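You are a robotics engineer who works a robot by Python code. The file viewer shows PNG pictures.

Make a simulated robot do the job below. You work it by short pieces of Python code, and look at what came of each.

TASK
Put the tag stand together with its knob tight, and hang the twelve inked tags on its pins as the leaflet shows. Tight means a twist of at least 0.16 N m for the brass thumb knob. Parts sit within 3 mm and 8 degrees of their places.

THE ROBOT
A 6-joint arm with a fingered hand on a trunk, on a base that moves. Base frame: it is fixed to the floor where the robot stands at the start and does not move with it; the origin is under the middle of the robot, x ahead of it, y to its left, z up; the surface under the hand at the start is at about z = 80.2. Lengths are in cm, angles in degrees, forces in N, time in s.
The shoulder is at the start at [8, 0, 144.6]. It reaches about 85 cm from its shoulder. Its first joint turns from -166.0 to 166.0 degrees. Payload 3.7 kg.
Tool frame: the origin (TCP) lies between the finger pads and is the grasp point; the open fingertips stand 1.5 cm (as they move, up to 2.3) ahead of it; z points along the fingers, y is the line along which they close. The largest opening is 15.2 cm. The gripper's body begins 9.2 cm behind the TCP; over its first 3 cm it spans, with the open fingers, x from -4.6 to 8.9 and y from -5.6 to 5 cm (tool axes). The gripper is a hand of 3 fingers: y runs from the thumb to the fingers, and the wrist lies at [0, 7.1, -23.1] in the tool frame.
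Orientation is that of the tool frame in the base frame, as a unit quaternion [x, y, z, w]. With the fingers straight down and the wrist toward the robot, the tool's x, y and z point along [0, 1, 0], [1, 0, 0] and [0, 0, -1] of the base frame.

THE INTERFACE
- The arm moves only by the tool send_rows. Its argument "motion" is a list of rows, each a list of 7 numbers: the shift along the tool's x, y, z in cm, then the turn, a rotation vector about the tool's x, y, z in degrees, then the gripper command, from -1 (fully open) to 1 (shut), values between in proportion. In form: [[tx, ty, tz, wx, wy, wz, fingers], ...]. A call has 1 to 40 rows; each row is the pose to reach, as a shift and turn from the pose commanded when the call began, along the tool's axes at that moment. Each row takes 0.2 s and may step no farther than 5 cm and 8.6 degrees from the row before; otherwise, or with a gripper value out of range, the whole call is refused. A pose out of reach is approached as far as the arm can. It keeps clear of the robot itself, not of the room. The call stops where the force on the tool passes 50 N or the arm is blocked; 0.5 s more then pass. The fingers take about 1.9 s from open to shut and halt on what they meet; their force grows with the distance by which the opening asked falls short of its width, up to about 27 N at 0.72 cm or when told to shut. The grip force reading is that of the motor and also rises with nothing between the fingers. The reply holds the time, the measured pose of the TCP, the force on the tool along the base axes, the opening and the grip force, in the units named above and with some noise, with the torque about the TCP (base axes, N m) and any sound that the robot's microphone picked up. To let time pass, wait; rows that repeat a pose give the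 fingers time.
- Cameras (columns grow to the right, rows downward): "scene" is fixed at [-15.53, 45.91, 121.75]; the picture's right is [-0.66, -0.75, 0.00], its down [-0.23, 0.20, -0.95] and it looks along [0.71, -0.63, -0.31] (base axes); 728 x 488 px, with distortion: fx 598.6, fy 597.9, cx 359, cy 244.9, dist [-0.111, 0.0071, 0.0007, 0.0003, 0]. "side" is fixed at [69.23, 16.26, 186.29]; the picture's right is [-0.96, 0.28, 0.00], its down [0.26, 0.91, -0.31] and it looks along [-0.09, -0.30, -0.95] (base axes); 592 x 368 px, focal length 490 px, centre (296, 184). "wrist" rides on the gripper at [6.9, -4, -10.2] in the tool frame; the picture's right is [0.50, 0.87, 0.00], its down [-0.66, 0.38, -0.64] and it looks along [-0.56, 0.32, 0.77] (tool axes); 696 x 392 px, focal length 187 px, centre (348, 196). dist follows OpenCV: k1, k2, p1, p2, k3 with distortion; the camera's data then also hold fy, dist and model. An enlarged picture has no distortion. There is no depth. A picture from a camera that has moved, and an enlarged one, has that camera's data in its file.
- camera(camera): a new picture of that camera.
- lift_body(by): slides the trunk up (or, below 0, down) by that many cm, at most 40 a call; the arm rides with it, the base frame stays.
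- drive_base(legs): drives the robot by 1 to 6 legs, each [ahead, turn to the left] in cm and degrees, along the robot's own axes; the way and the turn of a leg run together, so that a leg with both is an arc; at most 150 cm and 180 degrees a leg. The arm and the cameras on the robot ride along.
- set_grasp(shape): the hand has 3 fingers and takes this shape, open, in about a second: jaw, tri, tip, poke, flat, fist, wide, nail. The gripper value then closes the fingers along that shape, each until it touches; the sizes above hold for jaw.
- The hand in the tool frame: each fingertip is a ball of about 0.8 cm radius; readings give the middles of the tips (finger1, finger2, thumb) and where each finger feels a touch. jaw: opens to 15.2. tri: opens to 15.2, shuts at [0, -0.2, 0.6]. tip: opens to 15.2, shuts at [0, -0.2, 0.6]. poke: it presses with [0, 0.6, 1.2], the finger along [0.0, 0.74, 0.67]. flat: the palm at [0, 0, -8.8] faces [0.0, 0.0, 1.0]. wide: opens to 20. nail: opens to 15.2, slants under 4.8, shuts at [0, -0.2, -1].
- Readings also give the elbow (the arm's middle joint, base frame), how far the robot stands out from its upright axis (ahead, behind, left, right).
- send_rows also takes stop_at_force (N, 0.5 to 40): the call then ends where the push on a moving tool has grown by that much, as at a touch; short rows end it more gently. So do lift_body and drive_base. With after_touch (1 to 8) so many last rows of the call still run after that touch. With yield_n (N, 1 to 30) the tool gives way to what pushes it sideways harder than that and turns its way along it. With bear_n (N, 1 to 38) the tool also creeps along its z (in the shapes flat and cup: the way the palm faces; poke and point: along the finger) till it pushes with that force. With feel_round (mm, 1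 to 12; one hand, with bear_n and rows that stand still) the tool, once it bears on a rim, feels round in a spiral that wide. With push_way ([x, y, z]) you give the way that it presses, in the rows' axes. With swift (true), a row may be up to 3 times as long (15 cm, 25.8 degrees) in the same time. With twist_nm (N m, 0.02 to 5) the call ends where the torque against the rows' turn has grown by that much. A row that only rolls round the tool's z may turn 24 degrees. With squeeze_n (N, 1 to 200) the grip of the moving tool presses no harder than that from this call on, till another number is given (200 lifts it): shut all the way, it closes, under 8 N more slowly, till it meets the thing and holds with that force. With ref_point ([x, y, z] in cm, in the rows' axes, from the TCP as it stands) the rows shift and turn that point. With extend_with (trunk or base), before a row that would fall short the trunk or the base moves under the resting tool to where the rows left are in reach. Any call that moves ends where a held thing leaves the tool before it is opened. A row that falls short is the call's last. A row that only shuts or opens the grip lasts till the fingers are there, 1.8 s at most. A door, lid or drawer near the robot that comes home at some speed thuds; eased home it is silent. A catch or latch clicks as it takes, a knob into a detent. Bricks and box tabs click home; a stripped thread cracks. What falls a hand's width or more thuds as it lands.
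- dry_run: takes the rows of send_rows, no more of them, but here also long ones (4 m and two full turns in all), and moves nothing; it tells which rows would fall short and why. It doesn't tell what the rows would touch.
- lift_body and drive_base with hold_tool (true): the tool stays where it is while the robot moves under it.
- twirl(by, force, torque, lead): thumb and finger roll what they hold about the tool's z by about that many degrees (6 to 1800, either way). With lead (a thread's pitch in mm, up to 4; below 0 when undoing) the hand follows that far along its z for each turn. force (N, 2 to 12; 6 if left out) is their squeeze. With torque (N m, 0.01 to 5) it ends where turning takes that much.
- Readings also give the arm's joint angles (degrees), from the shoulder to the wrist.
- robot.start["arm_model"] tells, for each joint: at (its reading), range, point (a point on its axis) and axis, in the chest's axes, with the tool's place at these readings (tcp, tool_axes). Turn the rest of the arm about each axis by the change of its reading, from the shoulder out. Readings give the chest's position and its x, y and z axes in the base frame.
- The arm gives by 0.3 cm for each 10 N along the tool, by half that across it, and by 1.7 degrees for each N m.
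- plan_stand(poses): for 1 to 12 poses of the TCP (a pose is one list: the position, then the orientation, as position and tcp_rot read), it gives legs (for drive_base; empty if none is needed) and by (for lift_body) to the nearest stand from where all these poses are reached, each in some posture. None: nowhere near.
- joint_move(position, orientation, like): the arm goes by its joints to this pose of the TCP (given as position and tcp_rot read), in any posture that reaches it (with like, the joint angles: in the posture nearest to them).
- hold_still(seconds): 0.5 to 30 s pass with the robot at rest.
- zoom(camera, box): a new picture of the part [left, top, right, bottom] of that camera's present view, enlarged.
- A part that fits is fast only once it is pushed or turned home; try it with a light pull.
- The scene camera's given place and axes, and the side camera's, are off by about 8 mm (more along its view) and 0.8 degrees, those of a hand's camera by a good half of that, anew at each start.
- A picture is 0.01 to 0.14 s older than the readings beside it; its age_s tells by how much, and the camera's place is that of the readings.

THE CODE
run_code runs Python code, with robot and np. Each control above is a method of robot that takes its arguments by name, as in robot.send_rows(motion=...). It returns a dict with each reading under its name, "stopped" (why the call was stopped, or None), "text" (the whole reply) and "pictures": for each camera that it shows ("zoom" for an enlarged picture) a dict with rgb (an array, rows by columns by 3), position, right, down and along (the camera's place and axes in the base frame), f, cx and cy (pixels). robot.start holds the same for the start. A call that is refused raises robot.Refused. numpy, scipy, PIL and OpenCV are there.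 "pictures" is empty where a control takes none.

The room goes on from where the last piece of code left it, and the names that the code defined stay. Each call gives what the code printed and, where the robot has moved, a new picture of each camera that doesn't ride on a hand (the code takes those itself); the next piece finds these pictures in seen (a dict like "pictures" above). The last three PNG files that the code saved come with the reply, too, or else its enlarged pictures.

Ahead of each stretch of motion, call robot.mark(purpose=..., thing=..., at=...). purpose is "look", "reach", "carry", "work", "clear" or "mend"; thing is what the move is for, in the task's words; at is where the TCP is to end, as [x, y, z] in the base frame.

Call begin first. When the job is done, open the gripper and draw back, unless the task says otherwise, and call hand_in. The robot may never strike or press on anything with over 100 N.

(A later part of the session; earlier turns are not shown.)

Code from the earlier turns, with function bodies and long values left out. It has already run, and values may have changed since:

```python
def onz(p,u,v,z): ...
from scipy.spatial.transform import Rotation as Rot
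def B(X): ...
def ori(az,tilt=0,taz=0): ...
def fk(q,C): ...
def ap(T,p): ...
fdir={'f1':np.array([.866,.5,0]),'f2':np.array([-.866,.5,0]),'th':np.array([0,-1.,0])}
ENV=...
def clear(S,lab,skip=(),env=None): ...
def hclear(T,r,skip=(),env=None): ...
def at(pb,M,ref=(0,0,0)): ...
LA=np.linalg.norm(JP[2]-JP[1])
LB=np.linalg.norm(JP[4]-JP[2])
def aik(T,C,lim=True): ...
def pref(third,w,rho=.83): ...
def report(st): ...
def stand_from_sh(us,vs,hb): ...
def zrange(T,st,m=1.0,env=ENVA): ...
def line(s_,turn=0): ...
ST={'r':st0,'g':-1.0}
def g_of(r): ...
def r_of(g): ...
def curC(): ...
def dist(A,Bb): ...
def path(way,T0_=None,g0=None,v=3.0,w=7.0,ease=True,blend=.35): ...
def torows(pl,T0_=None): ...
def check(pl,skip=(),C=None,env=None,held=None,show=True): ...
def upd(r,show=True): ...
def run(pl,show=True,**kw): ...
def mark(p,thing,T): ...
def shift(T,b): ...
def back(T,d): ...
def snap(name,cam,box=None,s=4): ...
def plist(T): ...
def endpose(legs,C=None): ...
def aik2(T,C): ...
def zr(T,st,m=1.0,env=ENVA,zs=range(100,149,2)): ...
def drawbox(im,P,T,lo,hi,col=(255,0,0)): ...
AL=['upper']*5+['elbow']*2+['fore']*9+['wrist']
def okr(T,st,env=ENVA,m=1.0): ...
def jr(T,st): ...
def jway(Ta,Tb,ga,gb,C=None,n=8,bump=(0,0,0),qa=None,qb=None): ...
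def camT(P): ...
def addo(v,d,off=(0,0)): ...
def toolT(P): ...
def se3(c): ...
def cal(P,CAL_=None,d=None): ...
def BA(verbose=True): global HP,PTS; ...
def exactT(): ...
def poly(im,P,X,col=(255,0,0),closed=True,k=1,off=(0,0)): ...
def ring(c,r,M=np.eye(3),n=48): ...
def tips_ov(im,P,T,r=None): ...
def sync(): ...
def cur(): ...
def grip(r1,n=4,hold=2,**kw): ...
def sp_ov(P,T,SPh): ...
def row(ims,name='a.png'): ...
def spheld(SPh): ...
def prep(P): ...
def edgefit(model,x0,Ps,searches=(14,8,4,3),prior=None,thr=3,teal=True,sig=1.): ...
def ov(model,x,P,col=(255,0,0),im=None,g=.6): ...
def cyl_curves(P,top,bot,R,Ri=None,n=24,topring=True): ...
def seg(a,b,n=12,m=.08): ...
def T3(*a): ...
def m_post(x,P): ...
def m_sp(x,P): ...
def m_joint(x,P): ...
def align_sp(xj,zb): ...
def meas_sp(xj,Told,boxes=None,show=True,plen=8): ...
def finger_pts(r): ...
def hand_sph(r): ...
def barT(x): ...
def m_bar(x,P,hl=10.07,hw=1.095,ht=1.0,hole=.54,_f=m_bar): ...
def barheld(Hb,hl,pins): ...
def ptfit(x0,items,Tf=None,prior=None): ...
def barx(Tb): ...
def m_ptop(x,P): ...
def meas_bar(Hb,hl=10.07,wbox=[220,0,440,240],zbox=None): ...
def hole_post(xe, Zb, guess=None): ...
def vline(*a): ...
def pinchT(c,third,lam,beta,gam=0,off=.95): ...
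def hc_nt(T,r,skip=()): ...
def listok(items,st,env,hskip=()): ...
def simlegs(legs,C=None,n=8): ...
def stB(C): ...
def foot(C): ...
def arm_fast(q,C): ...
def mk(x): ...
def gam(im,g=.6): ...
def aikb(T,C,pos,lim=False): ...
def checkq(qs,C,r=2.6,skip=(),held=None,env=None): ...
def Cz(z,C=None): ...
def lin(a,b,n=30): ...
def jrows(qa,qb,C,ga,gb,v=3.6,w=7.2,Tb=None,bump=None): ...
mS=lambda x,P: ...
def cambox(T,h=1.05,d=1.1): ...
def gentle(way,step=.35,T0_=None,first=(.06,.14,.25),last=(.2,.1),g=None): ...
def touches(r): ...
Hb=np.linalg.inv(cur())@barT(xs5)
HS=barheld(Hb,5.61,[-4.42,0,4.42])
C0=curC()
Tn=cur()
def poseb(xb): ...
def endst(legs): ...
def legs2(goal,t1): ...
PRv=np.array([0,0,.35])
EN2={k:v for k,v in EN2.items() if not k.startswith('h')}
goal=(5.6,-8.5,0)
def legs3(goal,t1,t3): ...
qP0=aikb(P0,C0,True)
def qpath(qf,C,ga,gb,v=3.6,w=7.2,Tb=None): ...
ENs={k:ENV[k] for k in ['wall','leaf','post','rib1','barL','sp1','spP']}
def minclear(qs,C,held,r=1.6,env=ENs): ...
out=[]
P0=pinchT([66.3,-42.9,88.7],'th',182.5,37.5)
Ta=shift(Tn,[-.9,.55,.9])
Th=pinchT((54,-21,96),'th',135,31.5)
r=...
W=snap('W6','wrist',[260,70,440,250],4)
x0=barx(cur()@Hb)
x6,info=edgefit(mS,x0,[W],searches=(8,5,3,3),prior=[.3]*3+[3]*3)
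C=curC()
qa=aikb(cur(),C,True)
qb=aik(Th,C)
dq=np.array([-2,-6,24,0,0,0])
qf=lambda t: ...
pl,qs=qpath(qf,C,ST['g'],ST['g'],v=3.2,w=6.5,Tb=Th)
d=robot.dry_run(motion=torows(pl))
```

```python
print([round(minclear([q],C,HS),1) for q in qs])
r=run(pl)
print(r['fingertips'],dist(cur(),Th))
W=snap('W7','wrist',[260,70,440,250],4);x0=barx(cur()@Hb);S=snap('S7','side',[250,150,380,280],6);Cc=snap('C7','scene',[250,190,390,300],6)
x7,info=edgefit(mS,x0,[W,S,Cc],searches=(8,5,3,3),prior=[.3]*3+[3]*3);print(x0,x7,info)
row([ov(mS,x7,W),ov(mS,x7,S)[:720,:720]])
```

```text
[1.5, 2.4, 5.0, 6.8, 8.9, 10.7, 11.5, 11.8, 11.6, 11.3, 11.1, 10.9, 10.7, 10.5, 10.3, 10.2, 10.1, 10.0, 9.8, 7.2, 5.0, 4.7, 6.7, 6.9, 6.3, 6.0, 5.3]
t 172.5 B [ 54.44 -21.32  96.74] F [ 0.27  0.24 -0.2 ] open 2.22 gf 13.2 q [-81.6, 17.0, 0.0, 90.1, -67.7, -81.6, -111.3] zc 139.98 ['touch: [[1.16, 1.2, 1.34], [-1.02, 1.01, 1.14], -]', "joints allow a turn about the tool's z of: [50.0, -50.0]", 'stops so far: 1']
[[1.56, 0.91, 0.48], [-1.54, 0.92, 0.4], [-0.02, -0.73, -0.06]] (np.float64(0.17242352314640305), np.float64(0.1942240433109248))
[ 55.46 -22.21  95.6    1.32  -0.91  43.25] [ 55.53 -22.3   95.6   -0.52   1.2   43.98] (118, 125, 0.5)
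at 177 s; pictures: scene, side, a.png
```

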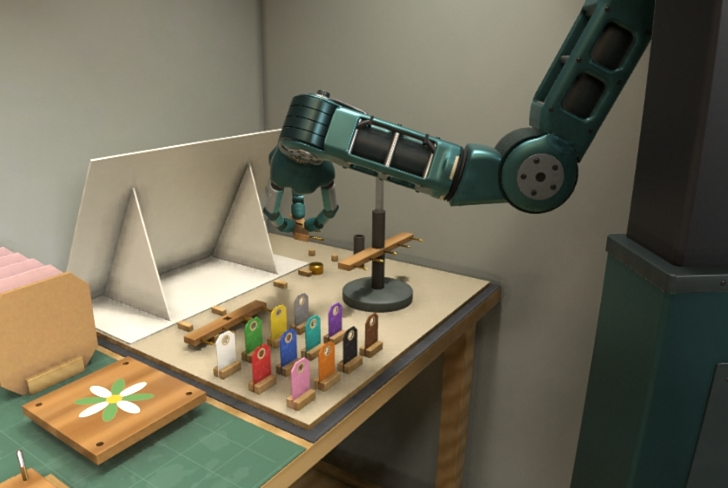

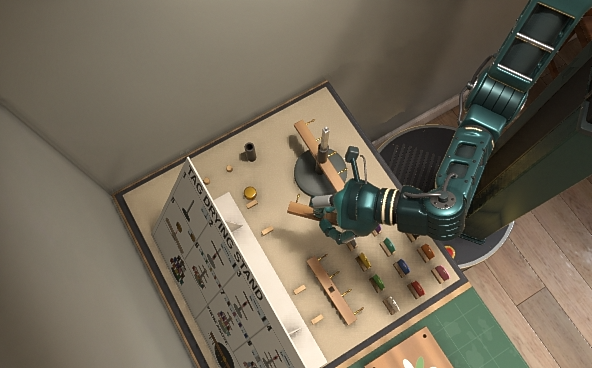

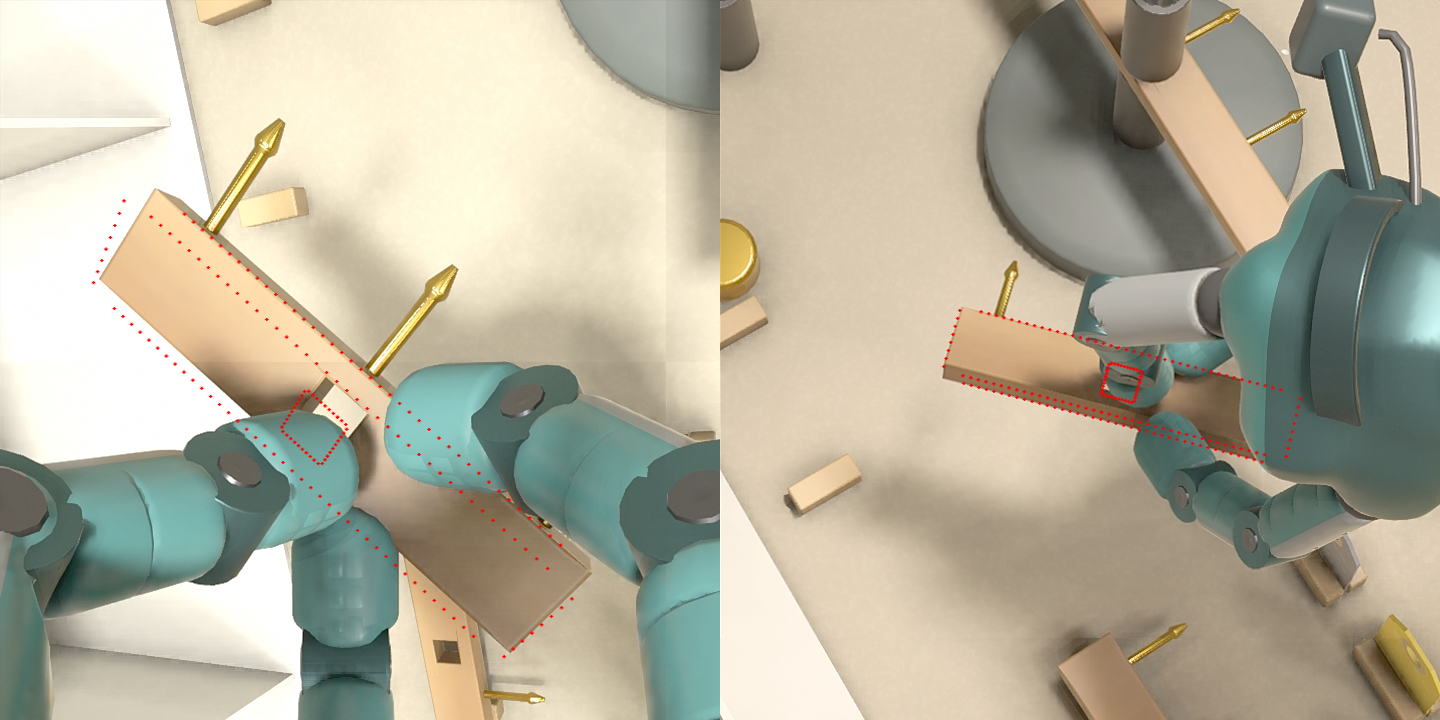

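```python
C=curC();T1=pinchT((58.8,-24.5,95.7),'th',103,31.5)
pl=path([(T1,None)],v=2.5,w=5.5);o,bad=check(pl,held=HS)
q1=aik(T1,C)
o2=checkq([q1]*7,[Cz(z) for z in np.linspace(140,128.5,7)],1.6,held=HS) if q1 is not None else None
if not bad and o[0][0]>1 and o2[0][0]>.5:
    mark('carry','short bar',shift(T1,[0,0,-11.5]))
    r=run(pl)
    r=upd(robot.lift_body(by=-11.4));print(r['fingertips'])
W=snap('W8','wrist',[260,70,440,250],4);S=snap('S8','side',[230,150,360,280],6);Cc=snap('C8','scene',[250,220,390,330],6)
x0=barx(cur()@Hb)
row([ov(mS,x0,W),ov(mS,x0,S)[:720,:720]]);row([ov(mS,x0,Cc)],'b.png')
```

```text
rows 8 unreach [] clear [(5.33, 'barL', 'held', 0), (6.2, 'post', 'cam', 0), (6.44, 'barL', 'f1', 0), (6.92, 'pL4', 'held', 0), (8.01, 'pL4', 'f1', 0)]
  qmin [ -81.   19.   45.  -72.  -99. -110.] qmax [-75.  43.  88. -68. -83. -84.] maxstep [1. 4. 8. 1. 3. 5.]
7 clear [(1.75, 'table', 'held', 6), (2.22, 'table', 'f1', 6), (3.21, 'barM', 'held', 6), (4.11, 'grey', 'f1', 6), (4.16, 'barL', 'f1', 5)] limits [] 
   q [-75.  43.  45. -71. -99. -84.] [-75.  43.  45. -71. -99. -84.]
t 178.8 B [ 59.07 -25.1   96.52] F [-0.32 -0.02 -0.1 ] open 2.22 gf 14.2 q [-75.4, 42.7, 0.0, 44.3, -71.2, -98.9, -83.8] zc 139.97 ['touch: [[1.2, 1.18, 1.37], [-0.96, 1.13, 1.22], -]', "joints allow a turn about the tool's z of: [20.0, -70.0]", 'stops so far: 1']
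t 181.0 B [ 59.02 -25.18  85.09] F [-0.06  0.53  0.  ] open 2.22 gf 13.6 q [-75.4, 42.4, 0.0, 44.7, -71.3, -98.8, -83.9] zc 128.8 ['touch: [[1.15, 1.23, 1.4], [-0.97, 1.11, 1.2], -]', 'stops so far: 1']
[[1.56, 0.91, 0.48], [-1.54, 0.92, 0.4], [-0.02, -0.73, -0.06]]
at 185 s; pictures: scene, side, a.png, b.png
```

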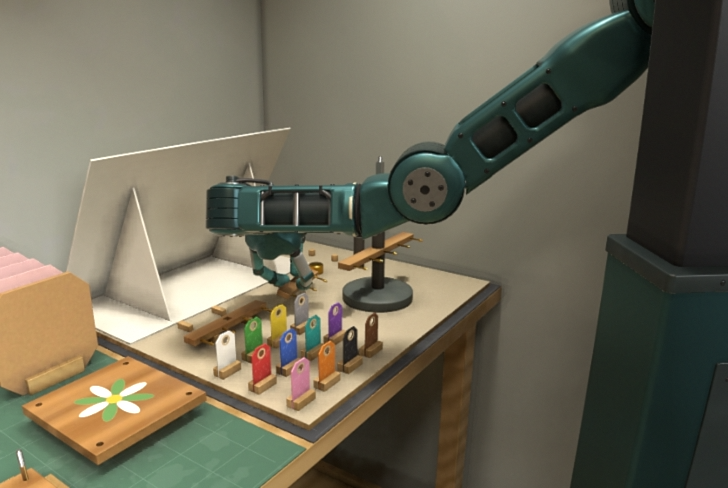

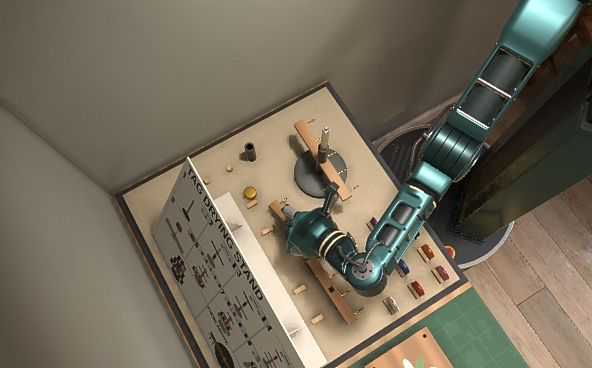

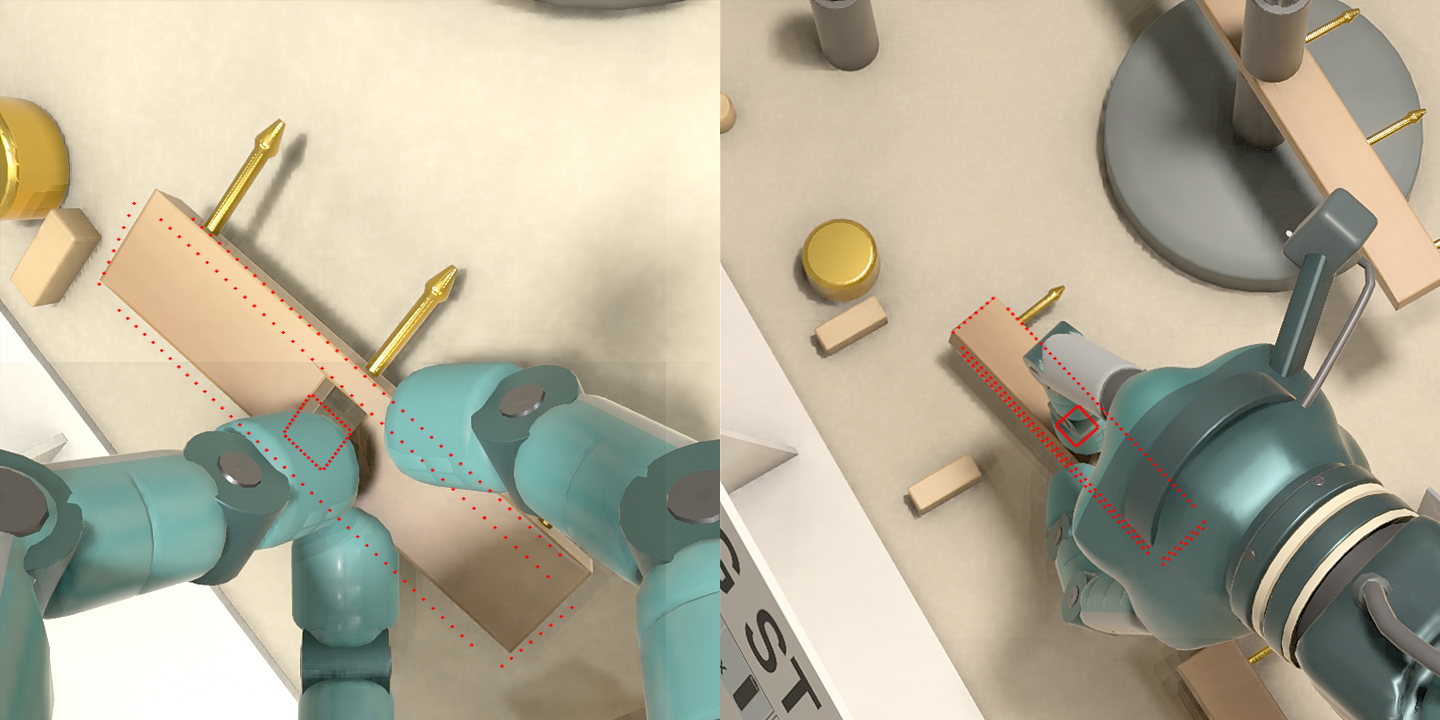

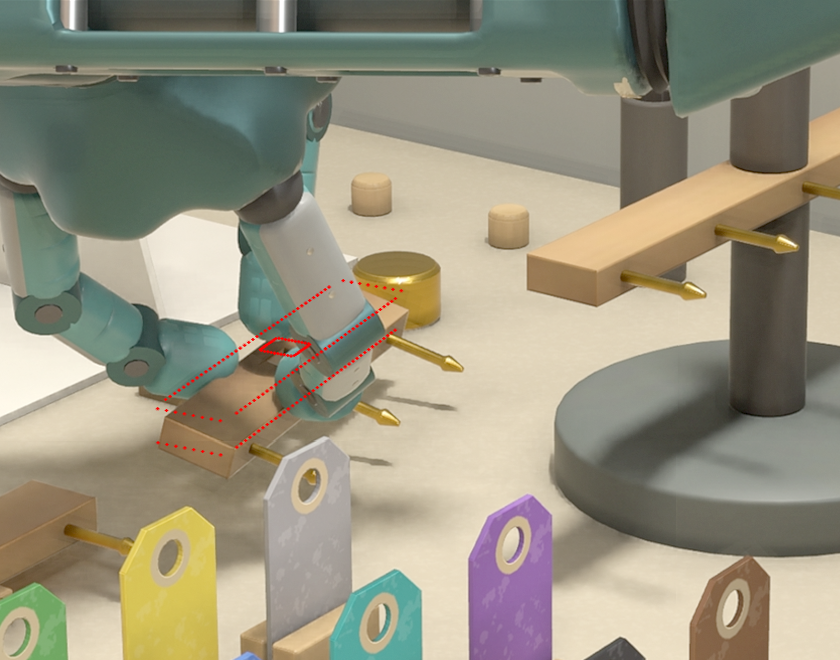

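```python
Tb0=barT(x0);E=np.eye(4);E[:3,:3]=Rot.from_rotvec([0,np.radians(-15),0]).as_matrix();E[:3,3]=[-.2,0,-.35]
xi=barx(Tb0@E)
for P in (W,S,Cc):P.pop('bc',None)
x8,info=edgefit(mS,xi,[W,S,Cc],searches=(12,8,5,3,3),prior=[.5]*3+[6]*3);print(xi,x8,info)
row([ov(mS,x8,W),ov(mS,x8,S)[:720,:720]]);row([ov(mS,x8,Cc)],'b.png')
Sc=cal(S)
for c in [[(93,330),(155,297),(168,320),(106,354)],[(186,488),(250,455),(262,478),(198,513)]]:
    print(np.array([B(onz(Sc,*p,81.85)) for p in c]).round(2).tolist())
print('knob',[B(onz(Sc,*p,82.5)).round(2).tolist() for p in [(121,256),(121,219),(85,256),(158,256)]],'rib',B(onz(Sc,76,452,81.1)))
```

```text
[ 59.22 -26.45  83.71   1.94 -16.24  11.5 ] [ 59.19 -26.53  83.67   0.93 -15.19  12.36] (228, 250, 0.64)
[[65.66, -35.05, 81.85], [63.07, -34.98, 81.85], [63.09, -33.96, 81.85], [65.69, -34.0, 81.85]]
[[65.64, -28.09, 81.85], [63.04, -27.97, 81.85], [63.09, -27.0, 81.85], [65.73, -27.06, 81.85]]
knob [[63.43, -36.81, 82.5], [62.72, -38.08, 82.5], [64.57, -37.5, 82.5], [62.25, -36.11, 82.5]] rib [ 68.4  -31.52  81.1 ]
at 185 s; pictures: a.png, b.png
```

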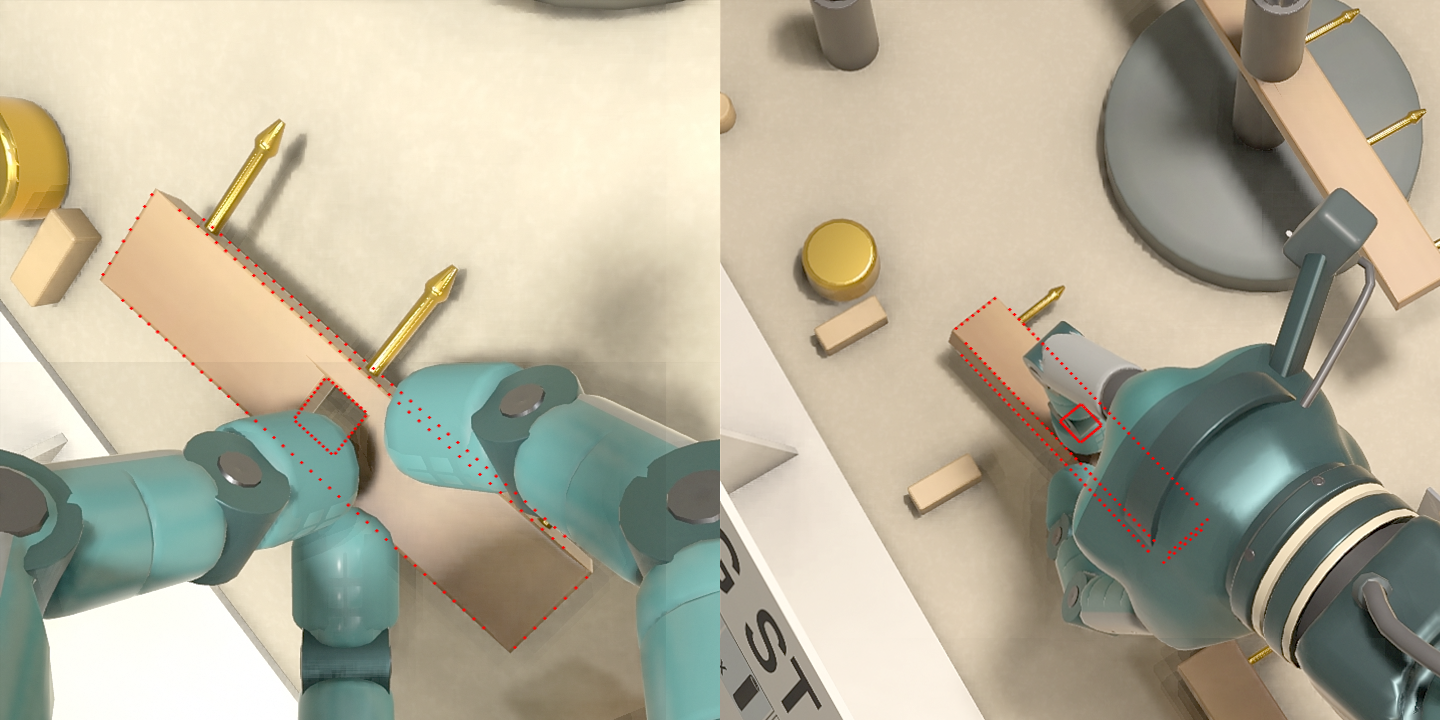

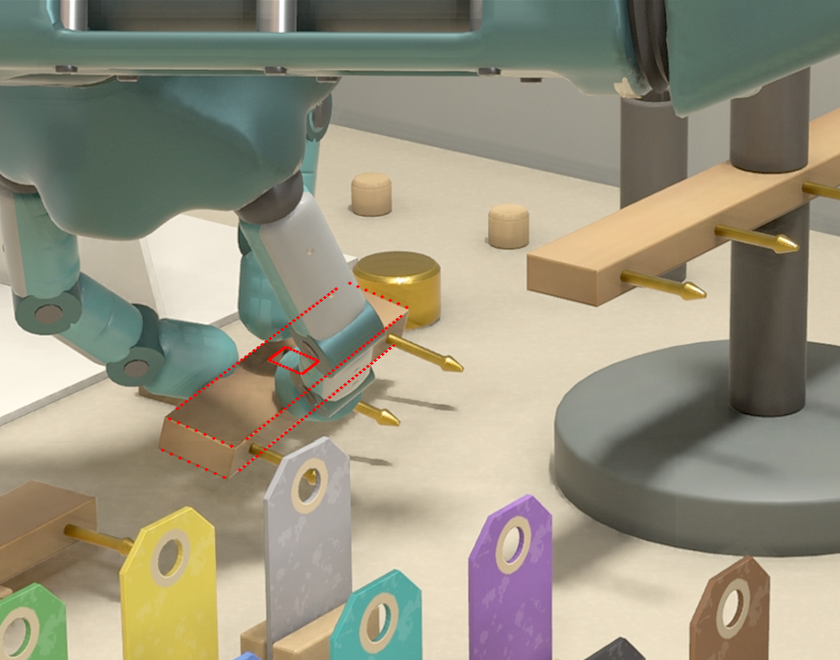

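```python
Hb=np.linalg.inv(cur())@barT(x8);HS=barheld(Hb,5.61,[-4.42,0,4.42])
ENV['restS1']=('b',[64.37,-34.5,81.4],[1.31,.5,.45]);ENV['restS2']=('b',[64.37,-27.53,81.4],[1.31,.5,.45])
C=curC()
def restpose(yaw,roll,dz=0,u=63.55,v=-29.1):
    Rm=Rot.from_euler('z',yaw,degrees=True)*Rot.from_euler('y',roll,degrees=True)
    p=np.array([u,v,81.85+dz])-Rm.apply([-1.095,0,-1.0])
    return poseb(np.r_[p,np.degrees(Rm.as_rotvec())])
for yaw in (0,4,8):
  for roll in (-15,-10,-5):
    T=restpose(yaw,roll);out=[]
    for z in (128.8,125,122,119,116):
        q=aik(T,Cz(z));out.append(None if q is None else (int(q[2]),int(q[4]),clear(arm_fast(q,Cz(z))[0],AL)[0][0]))
    print(yaw,roll,out,hclear(T,[1.85,1.85,.8])[:3],hclear(T,2.5)[:2])
Tp=at([64.65+.6,-29.1-2.21,82.4],ori(120),PRv);print(hclear(Tp,2.9)[:5],zrange(Tp,(5.6,-8.5,0),env=EN2),zrange(Tp,(5.6,-1.7,-15),env=EN2));print(fdir.keys())
```

```text
0 -15 [None, None, None, None, None] [(0.66, 'restS2', 'f19'), (1.53, 'leafbase', 'f29'), (1.69, 'table', 'f29')] [(0.71, 'restS2', 'f19'), (1.19, 'leafbase', 'f29')]
0 -10 [None, None, None, None, None] [(0.56, 'restS2', 'f29'), (1.25, 'leafbase', 'f29'), (1.43, 'table', 'f29')] [(0.7, 'restS2', 'f29'), (0.88, 'leafbase', 'f29')]
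0 -5 [None, None, None, None, None] [(0.41, 'restS2', 'f29'), (0.96, 'leafbase', 'f29'), (1.17, 'table', 'f29')] [(0.56, 'leafbase', 'f29'), (0.59, 'restS2', 'f29')]
4 -15 [None, None, None, None, (26, -102, 6.39)] [(0.68, 'restS2', 'f29'), (1.59, 'leafbase', 'f29'), (1.69, 'table', 'f29')] [(0.77, 'restS2', 'f29'), (1.22, 'leafbase', 'f29')]
4 -10 [None, None, None, None, None] [(0.5, 'restS2', 'f29'), (1.3, 'leafbase', 'f29'), (1.43, 'table', 'f29')] [(0.62, 'restS2', 'f29'), (0.91, 'leafbase', 'f29')]
4 -5 [None, None, None, None, None] [(0.33, 'restS2', 'f29'), (1.02, 'leafbase', 'f29'), (1.17, 'table', 'f29')] [(0.5, 'restS2', 'f29'), (0.59, 'leafbase', 'f29')]
8 -15 [None, None, None, (32, -99, 7.57), (40, -101, 5.37)] [(0.67, 'restS2', 'f29'), (1.66, 'leafbase', 'f29'), (1.69, 'table', 'f29')] [(0.74, 'restS2', 'f29'), (1.28, 'leafbase', 'f29')]
8 -10 [None, None, None, None, (17, -98, 6.21)] [(0.47, 'restS2', 'f29'), (1.37, 'leafbase', 'f29'), (1.43, 'table', 'f29')] [(0.58, 'restS2', 'f29'), (0.96, 'leafbase', 'f29')]
8 -5 [None, None, None, None, None] [(0.29, 'restS2', 'f29'), (1.09, 'leafbase', 'f29'), (1.17, 'table', 'f29')] [(0.45, 'restS2', 'f29'), (0.65, 'leafbase', 'f29')]
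[(-0.05, 'leafbase', 'th9'), (0.11, 'restS1', 'th9'), (0.16, 'table', 'f19'), (0.23, 'restS2', 'f29'), (1.97, 'knob', 'th8')] (121, 138) (114, 135)
dict_keys(['f1', 'f2', 'th'])
at 185 s; pictures: none, as the robot has not moved
```

```python
Tr1=restpose(6,-14,.6,63.4,-29.05);print(aik(Tr1,Cz(117)),aik(restpose(6,-14,-.1,63.4,-29.05),Cz(117)))
Tn=cur();o=checkq([aik(Tn,Cz(z)) for z in np.linspace(128.8,117,6)],[Cz(z) for z in np.linspace(128.8,117,6)],1.6,held=HS)
mark('carry','short bar',restpose(6,-14,0,63.4,-29.05))
r=upd(robot.lift_body(by=-11.8,hold_tool=True));print(dist(Tn,cur()),r['fingertips'])
Tm=shift(restpose(9,-14.5,.9,61,-27.8),[0,0,0])
pl=path([(Tm,None),(Tr1,None)],v=1.2,w=3);o,bad=check(pl,held=HS)
if not bad and o[0][0]>.2: r=run(pl)
W=snap('W9','wrist',[260,70,440,250],4);S=snap('S9','side',[220,160,340,280],6);Cc=snap('C9','scene',[240,220,360,320],6)
x0=barx(cur()@Hb);x9,info=edgefit(mS,x0,[W,S,Cc],searches=(8,5,3,3),prior=[.3]*3+[3]*3);print(x0,x9,info)
row([ov(mS,x9,W),ov(mS,x9,S)[:720,:720]]);row([gam(Cc['rgb'],.8)],'b.png')
```

```text
[ -70.4    61.32   31.04  -71.3  -101.96  -89.5 ] [ -70.4    61.78   28.5   -70.9  -101.29  -87.49]
6 clear [(1.01, 'brown', 'elbow', 5), (1.22, 'table', 'held', 0), (1.89, 'black', 'elbow', 5), (2.31, 'table', 'f1', 0), (2.71, 'restS2', 'held', 0)] limits [] 
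   q [ -75.   42.   44.  -76. -106. -108.] [-75.  44.  68. -71. -98. -83.]
t 188.1 B [ 59.09 -25.21  85.24] F [ 0.37 -0.93  0.  ] open 2.22 gf 13.9 q [-75.4, 43.4, 0.0, 68.2, -76.5, -105.8, -108.0] zc 116.92 ['touch: [[1.24, 1.19, 1.38], [-0.94, 1.06, 1.19], -]', 'stops so far: 1']
(np.float64(0.12229760471262739), np.float64(0.1385756734073564)) [[1.56, 0.91, 0.48], [-1.55, 0.88, 0.34], [-0.02, -0.73, -0.06]]
rows 7 unreach [] clear [(0.45, 'restS1', 'held', 6), (0.59, 'restS2', 'held', 6), (1.14, 'brown', 'elbow', 0), (1.32, 'restS2', 'f2', 6), (1.38, 'table', 'held', 0)]
  qmin [ -75.   45.   32.  -76. -106. -107.] qmax [ -71.   61.   66.  -71. -102.  -90.] maxstep [1. 3. 7. 1. 1. 4.]
t 190.3 B [ 64.2  -27.7   85.09] F [ 0.05  0.19 -0.3 ] open 2.22 gf 14.3 q [-70.3, 60.5, 0.0, 32.8, -71.4, -102.3, -90.3] zc 116.91 ['touch: [[1.25, 1.17, 1.46], [-1.03, 1.15, 1.18], -]', "joints allow a turn about the tool's z of: [0.0, -70.0]", 'stops so far: 1']
[ 64.12 -28.95  83.59   0.9  -14.07   5.9 ] [ 64.14 -28.95  83.6    1.42 -13.46   6.1 ] (204, 225, 0.59)
at 194 s; pictures: scene, side, a.png, b.png
```

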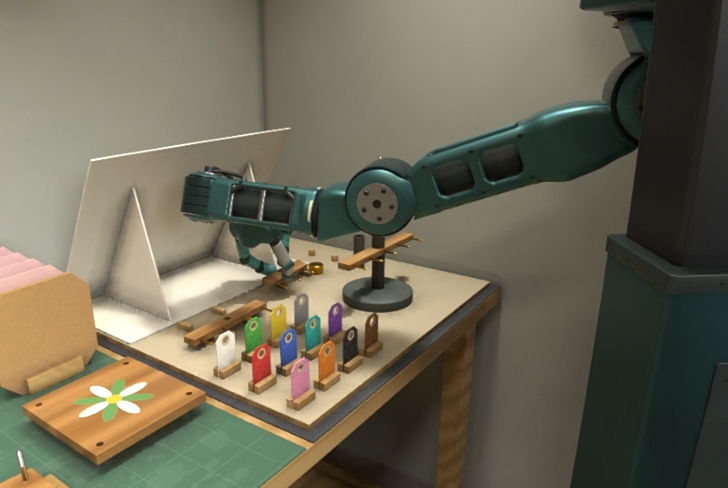

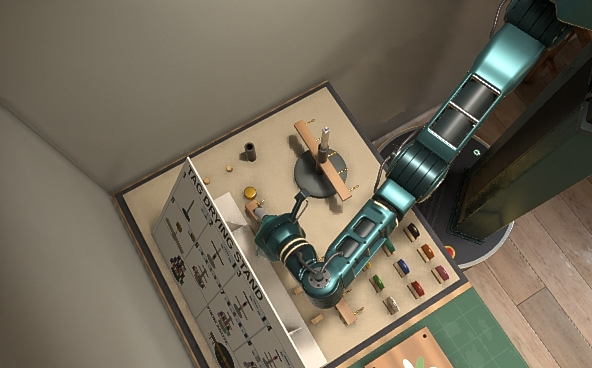

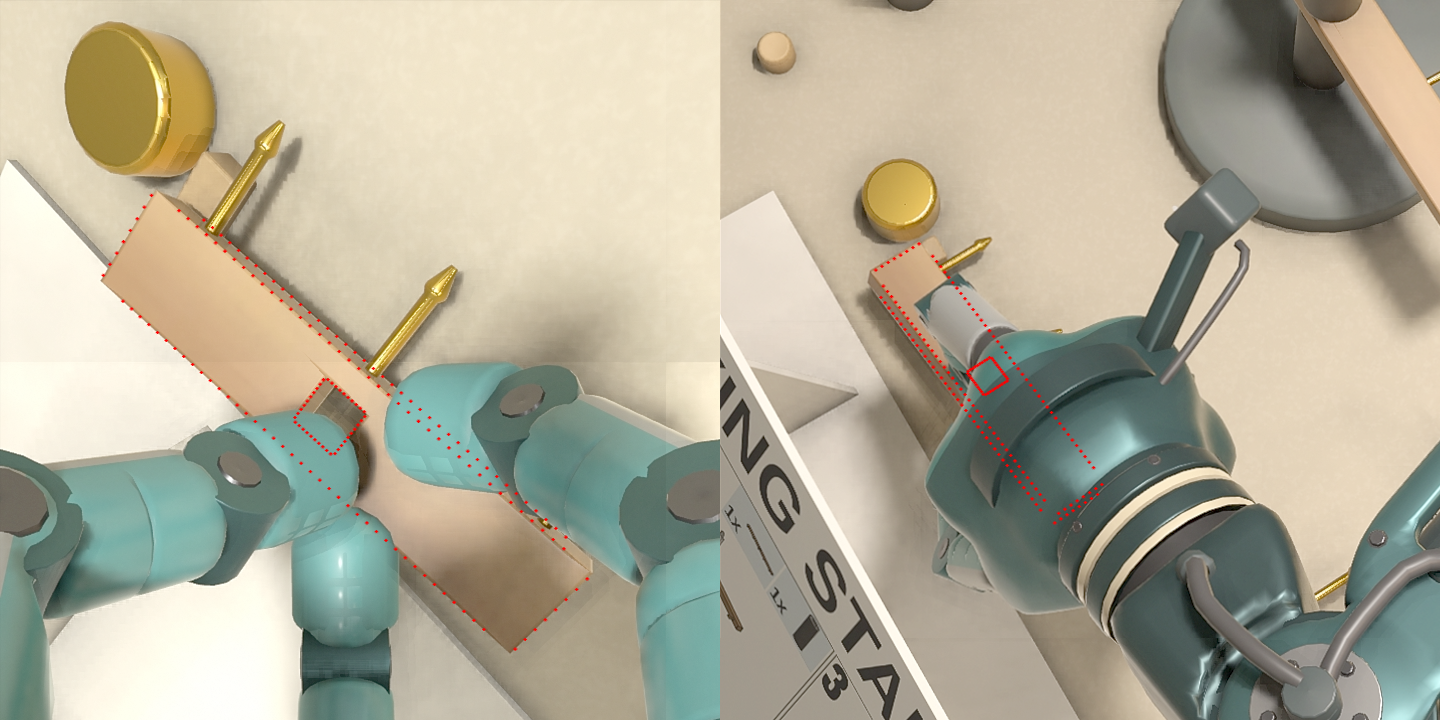

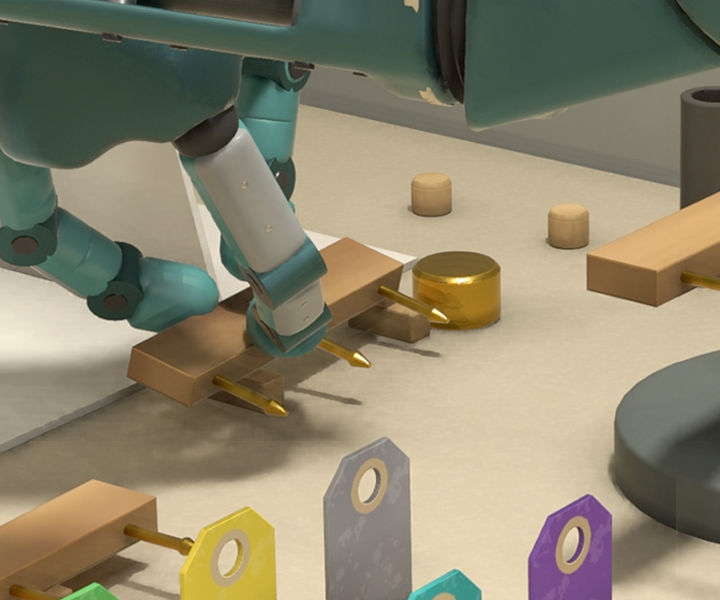

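```python
Tn=cur();Ta=shift(Tn,[.1,-.28,-.3]);Tb_=shift(Tn,[.1,-.28,-.75])
pl=gentle([Ta,Tb_],step=.15,first=(.06,.12),last=(.1,));o,bad=check(pl)
r=run(pl,stop_at_force=1.5);print(r['fingertips'])
W=snap('W10','wrist',[260,70,440,250],4);S=snap('S10','side',[220,160,340,280],6);Cc=snap('C10','scene',[240,220,360,320],6)
x0=barx(cur()@Hb);x9,info=edgefit(mS,x0,[W,S,Cc],searches=(8,5,3,3),prior=[.3]*3+[3]*3);print(x0,x9,info)
row([ov(mS,x9,W),ov(mS,x9,S)[:720,:720]]);row([gam(Cc['rgb'],.8)],'b.png')
```

```text
rows 7 unreach [] clear [(0.48, 'restS2', 'f2', 6), (1.58, 'table', 'f2', 6), (1.81, 'leafbase', 'f2', 6), (6.65, 'leaf', 'wrist', 0), (7.15, 'barL', 'elbow', 3)]
  qmin [ -71.   60.   31.  -71. -102.  -91.] qmax [ -70.   61.   33.  -71. -102.  -89.] maxstep [0. 0. 0. 0. 0. 0.]
t 198.3 B [ 64.26 -27.97  84.76] F [ 0.27  0.24 -0.4 ] open 2.22 gf 13.6 q [-70.1, 60.8, 0.0, 31.0, -71.1, -101.6, -89.0] zc 116.91 ['touch: [[1.19, 1.18, 1.44], [-0.98, 1.1, 1.17], -]', "joints allow a turn about the tool's z of: [0.0, -70.0]", 'stops so far: 1', "stopped in row 7: the force on the tool changed by as much as was asked; the commanded pose now lies on the row's line, as far along as the tool got"]
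[[1.56, 0.91, 0.48], [-1.5, 0.85, 0.34], [-0.02, -0.73, -0.06]]
[ 64.32 -29.35  83.22   0.96 -14.     5.83] [ 64.39 -29.37  83.11   0.29 -14.01   5.61] (200, 216, 0.65)
at 202 s; pictures: scene, side, a.png, b.png
```

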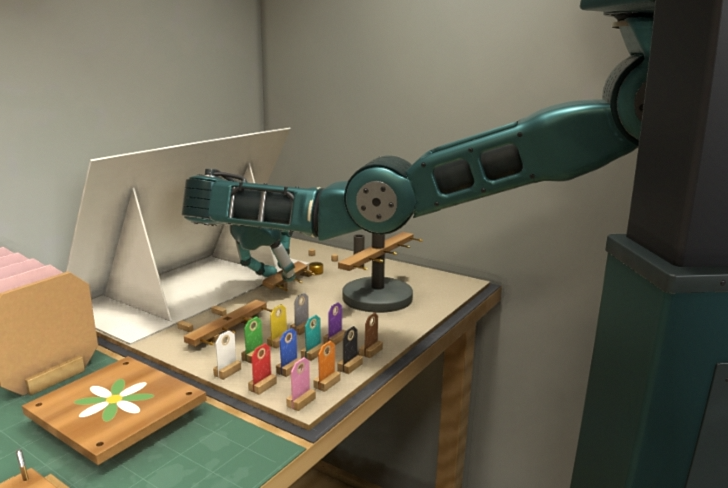

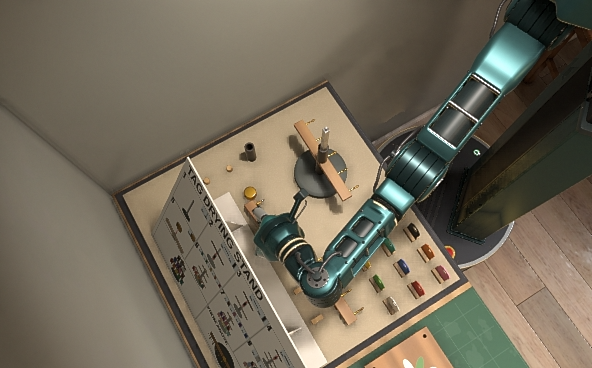

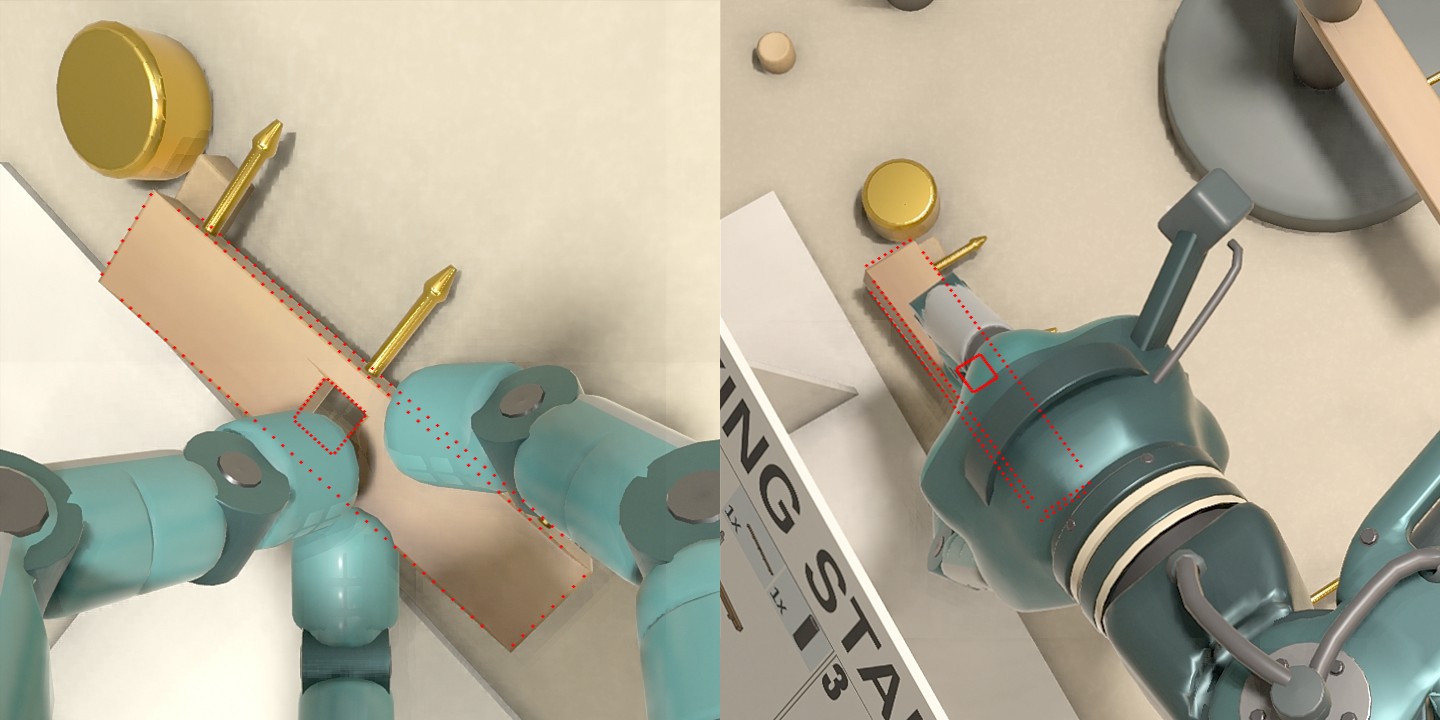

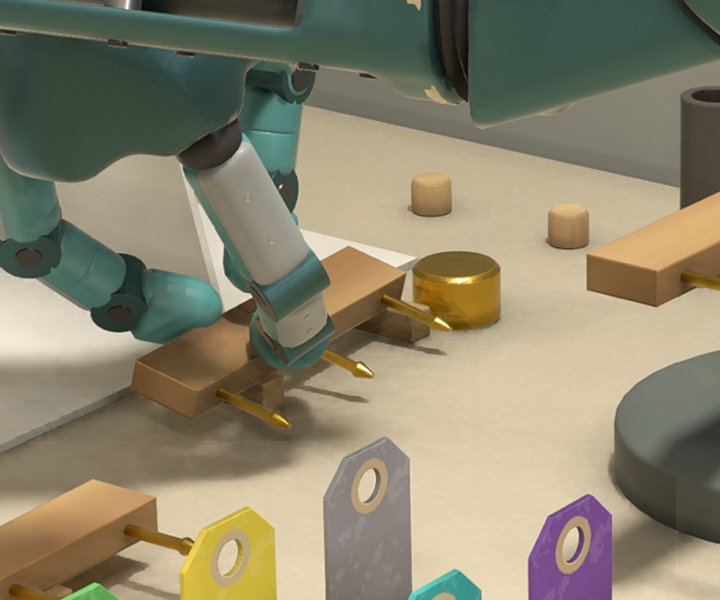

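```python
print(LA,LB)
Tn=cur();Tup=shift(Tn,[-1.2,1.2,3.0]);C=curC()
plr=path([(shift(Tn,[0,.5,1.2]),None),(Tup,None)],v=1.5,g0=g_of(2.7));check(plr)
q=aik(Tup,C);checkq([q]*13,[Cz(z) for z in np.linspace(117,141,13)],2.7)
lg=legs3(goal,-15,0);Cs=simlegs(lg,Cz(141,C));print(lg)
def holdok(T,Cs,r=2.9):
    qs=[aik(T,Ci) for Ci in Cs]
    if any(q is None for q in qs):return None
    qs=np.array(qs);return round(min(min(clear(arm_fast(q,Ci)[0],AL)[0][0],arm_fast(q,Ci)[1]) for q,Ci in zip(qs,Cs)),1),qs.min(0).round(),qs.max(0).round()
print(holdok(shift(Tup,[0,0,24]),Cs))
for p in [(58,-8,94),(57,-12,96),(56,-14,98),(58,-16,100)]:
    for az in (120,135): print(p,az,holdok(at(p,ori(az),PRv),Cs))
```

```text
34.30832697757207 26.406707481244233
rows 4 unreach [] clear [(1.37, 'restS2', 'f2', 0), (1.87, 'leafbase', 'f2', 0), (2.14, 'table', 'f2', 0), (6.08, 'leaf', 'wrist', 1), (6.76, 'brown', 'elbow', 3)]
  qmin [ -72.   58.   32.  -74. -106.  -99.] qmax [ -70.   61.   44.  -71. -102.  -90.] maxstep [1. 1. 6. 1. 2. 4.]
13 clear [(2.8, 'leaf', 'f2', 9), (3.73, 'restS2', 'f2', 0), (4.01, 'leaf', 'palm', 5), (4.54, 'leafbase', 'f2', 0), (4.59, 'table', 'f2', 0)] limits [] 
   q [ -72.   58.   44.  -74. -106.  -99.] [ -72.   58.   44.  -74. -106.  -99.]
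[[np.float64(-15.547822613662996), -15], [0, np.float64(66.93576853076728)], [np.float64(11.032615582024144), 0]]
None
(58, -8, 94) 120 None
(58, -8, 94) 135 None
(57, -12, 96) 120 (10.4, array([ -78.,   20.,   23.,  -40.,  -96., -127.]), array([  -3.,   59.,   98.,  -35.,  -71., -100.]))
(57, -12, 96) 135 (10.3, array([ -77.,   18.,   41.,  -37.,  -90., -140.]), array([  -2.,   51.,  102.,  -28.,  -69., -116.]))
(56, -14, 98) 120 (10.5, array([ -76.,   20.,   44.,  -40.,  -99., -132.]), array([  -1.,   51.,  103.,  -34.,  -81., -108.]))
(56, -14, 98) 135 (10.4, array([ -75.,   18.,   54.,  -36.,  -93., -145.]), array([   1.,   47.,  107.,  -27.,  -76., -121.]))
(58, -16, 100) 120 (10.8, array([ -73.,   24.,   35.,  -40.,  -99., -135.]), array([   2.,   57.,  100.,  -33.,  -77., -111.]))
(58, -16, 100) 135 (10.8, array([ -72.,   22.,   47.,  -35.,  -94., -148.]), array([   4.,   52.,  104.,  -25.,  -73., -124.]))
at 202 s; pictures: none, as the robot has not moved
```

```python
mark('clear','short bar',Tup)
r=grip(2.7,n=3,hold=2)
r=run(path([(shift(Tn,[0,.5,1.2]),None),(Tup,None)],v=1.5))
W=snap('W11','wrist',[260,70,440,250],4);S=snap('S11','side',[220,160,340,280],6);Cc=snap('C11','scene',[240,220,360,320],6)
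xS,info=edgefit(mS,[64.65,-29.35,82.87,0,0,5.6],[W,S,Cc],searches=(12,8,5,3,3),prior=[.4]*3+[3]*3);print(xS,info)
row([ov(mS,xS,W),ov(mS,xS,S)[:720,:720]]);row([ov(mS,xS,Cc)],'b.png')
```

```text
t 204.4 B [ 64.27 -27.97  84.73] F [ 1.68  0.06 -0.4 ] open 3.86 gf 0.0 q [-70.1, 60.8, 0.0, 31.1, -71.1, -101.6, -89.0] zc 116.91 ['mean force: [0.03, 0.05, 0.28]', "joints allow a turn about the tool's z of: [0.0, -70.0]", 'stops so far: 1']
  tips [[2.35, 1.4, 0.62], [-2.4, 1.35, 0.64], [0.04, -2.67, 0.63]] r [2.74 2.75 2.67]
t 205.7 B [ 63.09 -26.63  87.88] F [ 0.01  0.41 -0.5 ] open 3.86 gf 0.1 q [-71.6, 57.6, 0.0, 44.8, -73.7, -106.2, -98.9] zc 116.91 ["joints allow a turn about the tool's z of: [20.0, -60.0]", 'stops so far: 1']
[ 64.46 -29.19  82.92   0.22  -0.31   7.15] (253, 294, 0.65)
at 206 s; pictures: scene, side, a.png, b.png
```

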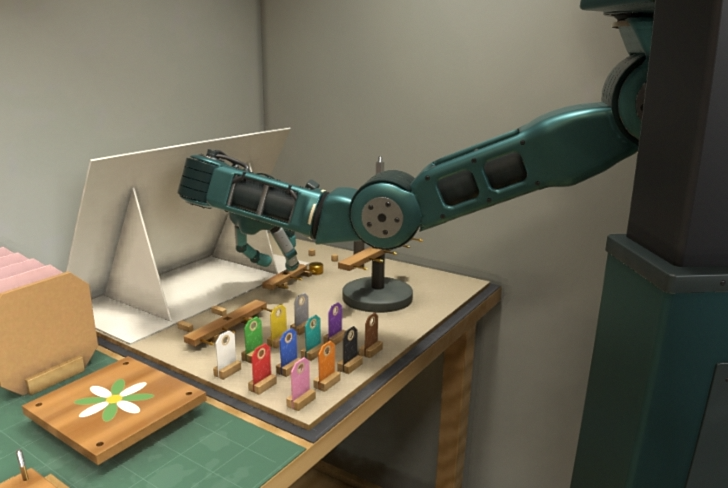

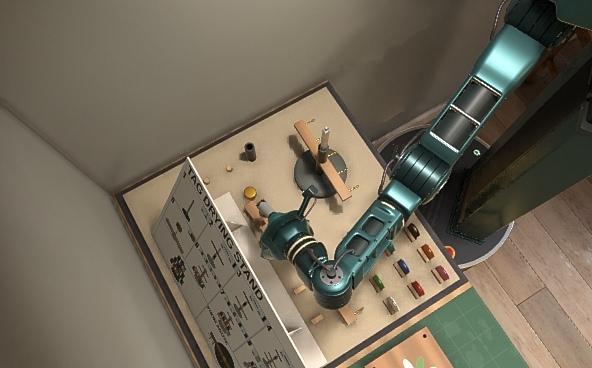

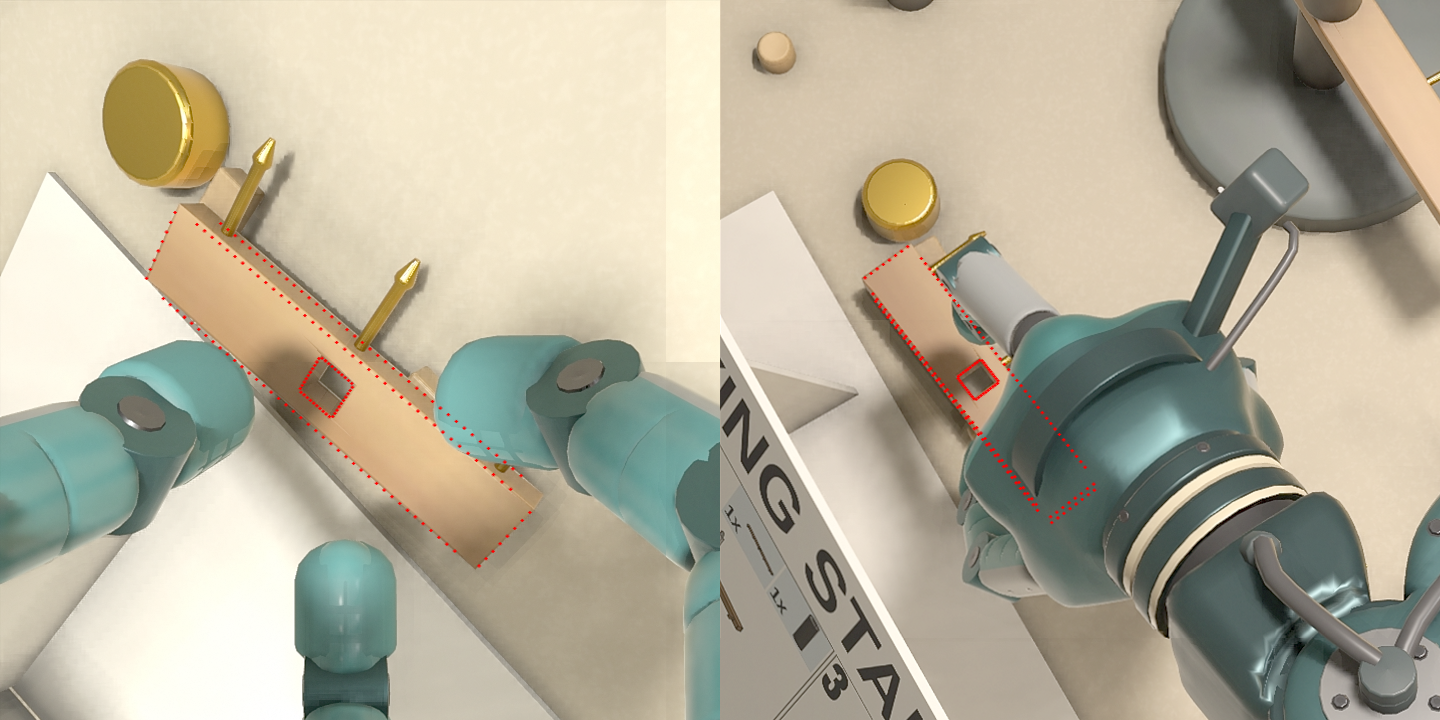

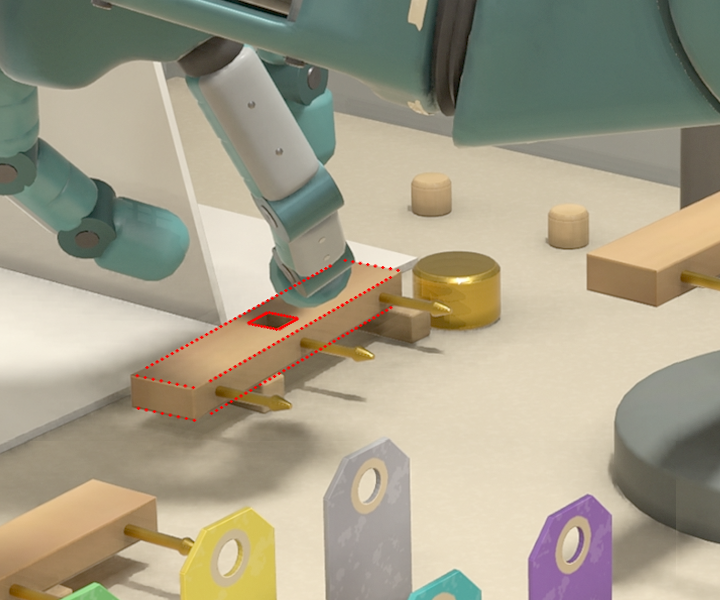

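```python
ENV['barS']=('b',[xS[0],xS[1],82.42],[1.1,5.61,.5],Rot.from_euler('z',xS[5],degrees=True).as_matrix())
Thold=at((56.5,-13,97),ori(122),PRv)
C1=Cz(141);Tl=shift(cur(),[0,0,141-curC()[2,3]])
pl=path([(Thold,g_of(3.0))],T0_=Tl);o,bad=check(pl,C=C1)
lg=[[round(float(a),1),round(float(t),1)] for a,t in legs3((5.4,-8.5,0),-15,0)];print(lg,holdok(Thold,simlegs(lg,C1)))
if not bad and o[0][0]>1.5:
    mark('reach','middle bar',at([59.7,-5.1,82.4],ori(120),PRv))
    r=upd(robot.lift_body(by=24.1))
    r=run(path([(Thold,g_of(3.0))]))
    if not r['stopped']:
        r=upd(robot.drive_base(legs=lg,hold_tool=True));print(stB(curC()),dist(cur(),Thold))
```

```text
rows 9 unreach [] clear [(5.44, 'leaf', 'f2', 0), (9.19, 'yellow', 'f1', 8), (9.27, 'grey', 'f1', 8), (9.98, 'leaf', 'palm', 6), (10.3, 'column', 'arm', 8)]
  qmin [ -77.   38.   49.  -72. -106. -106.] qmax [ -72.   56.   68.  -40.  -98. -101.] maxstep [1. 3. 6. 5. 2. 2.]
[[-15.5, -15.0], [0.0, 66.9], [10.8, 0.0]] (10.4, array([ -77.,   20.,   38.,  -40.,  -97., -131.]), array([  -2.,   53.,  101.,  -34.,  -77., -107.]))
t 208.9 B [ 62.92 -26.71 111.89] F [-0.22 -0.04 -0.3 ] open 3.86 gf 0.0 q [-71.6, 57.5, 0.0, 45.5, -73.8, -106.3, -99.5] zc 140.93 ['stops so far: 1']
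t 211.1 B [ 56.47 -13.06  97.35] F [0.17 0.99 0.5 ] open 4.34 gf 0.0 q [-76.9, 38.1, 0.0, 68.8, -40.3, -98.5, -106.3] zc 140.94 ["joints allow a turn about the tool's z of: [40.0, -60.0]", 'stops so far: 1']
t 226.5 B [ 56.46 -12.99  97.44] F [-0.08 -0.29 -0.3 ] open 4.34 gf 0.0 q [-3.0, 20.2, 0.0, 100.7, -34.1, -97.0, -131.6] zc 140.88 ['stops so far: 1']
[ 5.5  -8.47 -0.64] (np.float64(0.10002562876830697), np.float64(0.3834397439366992))
at 227 s; pictures: scene, side
```

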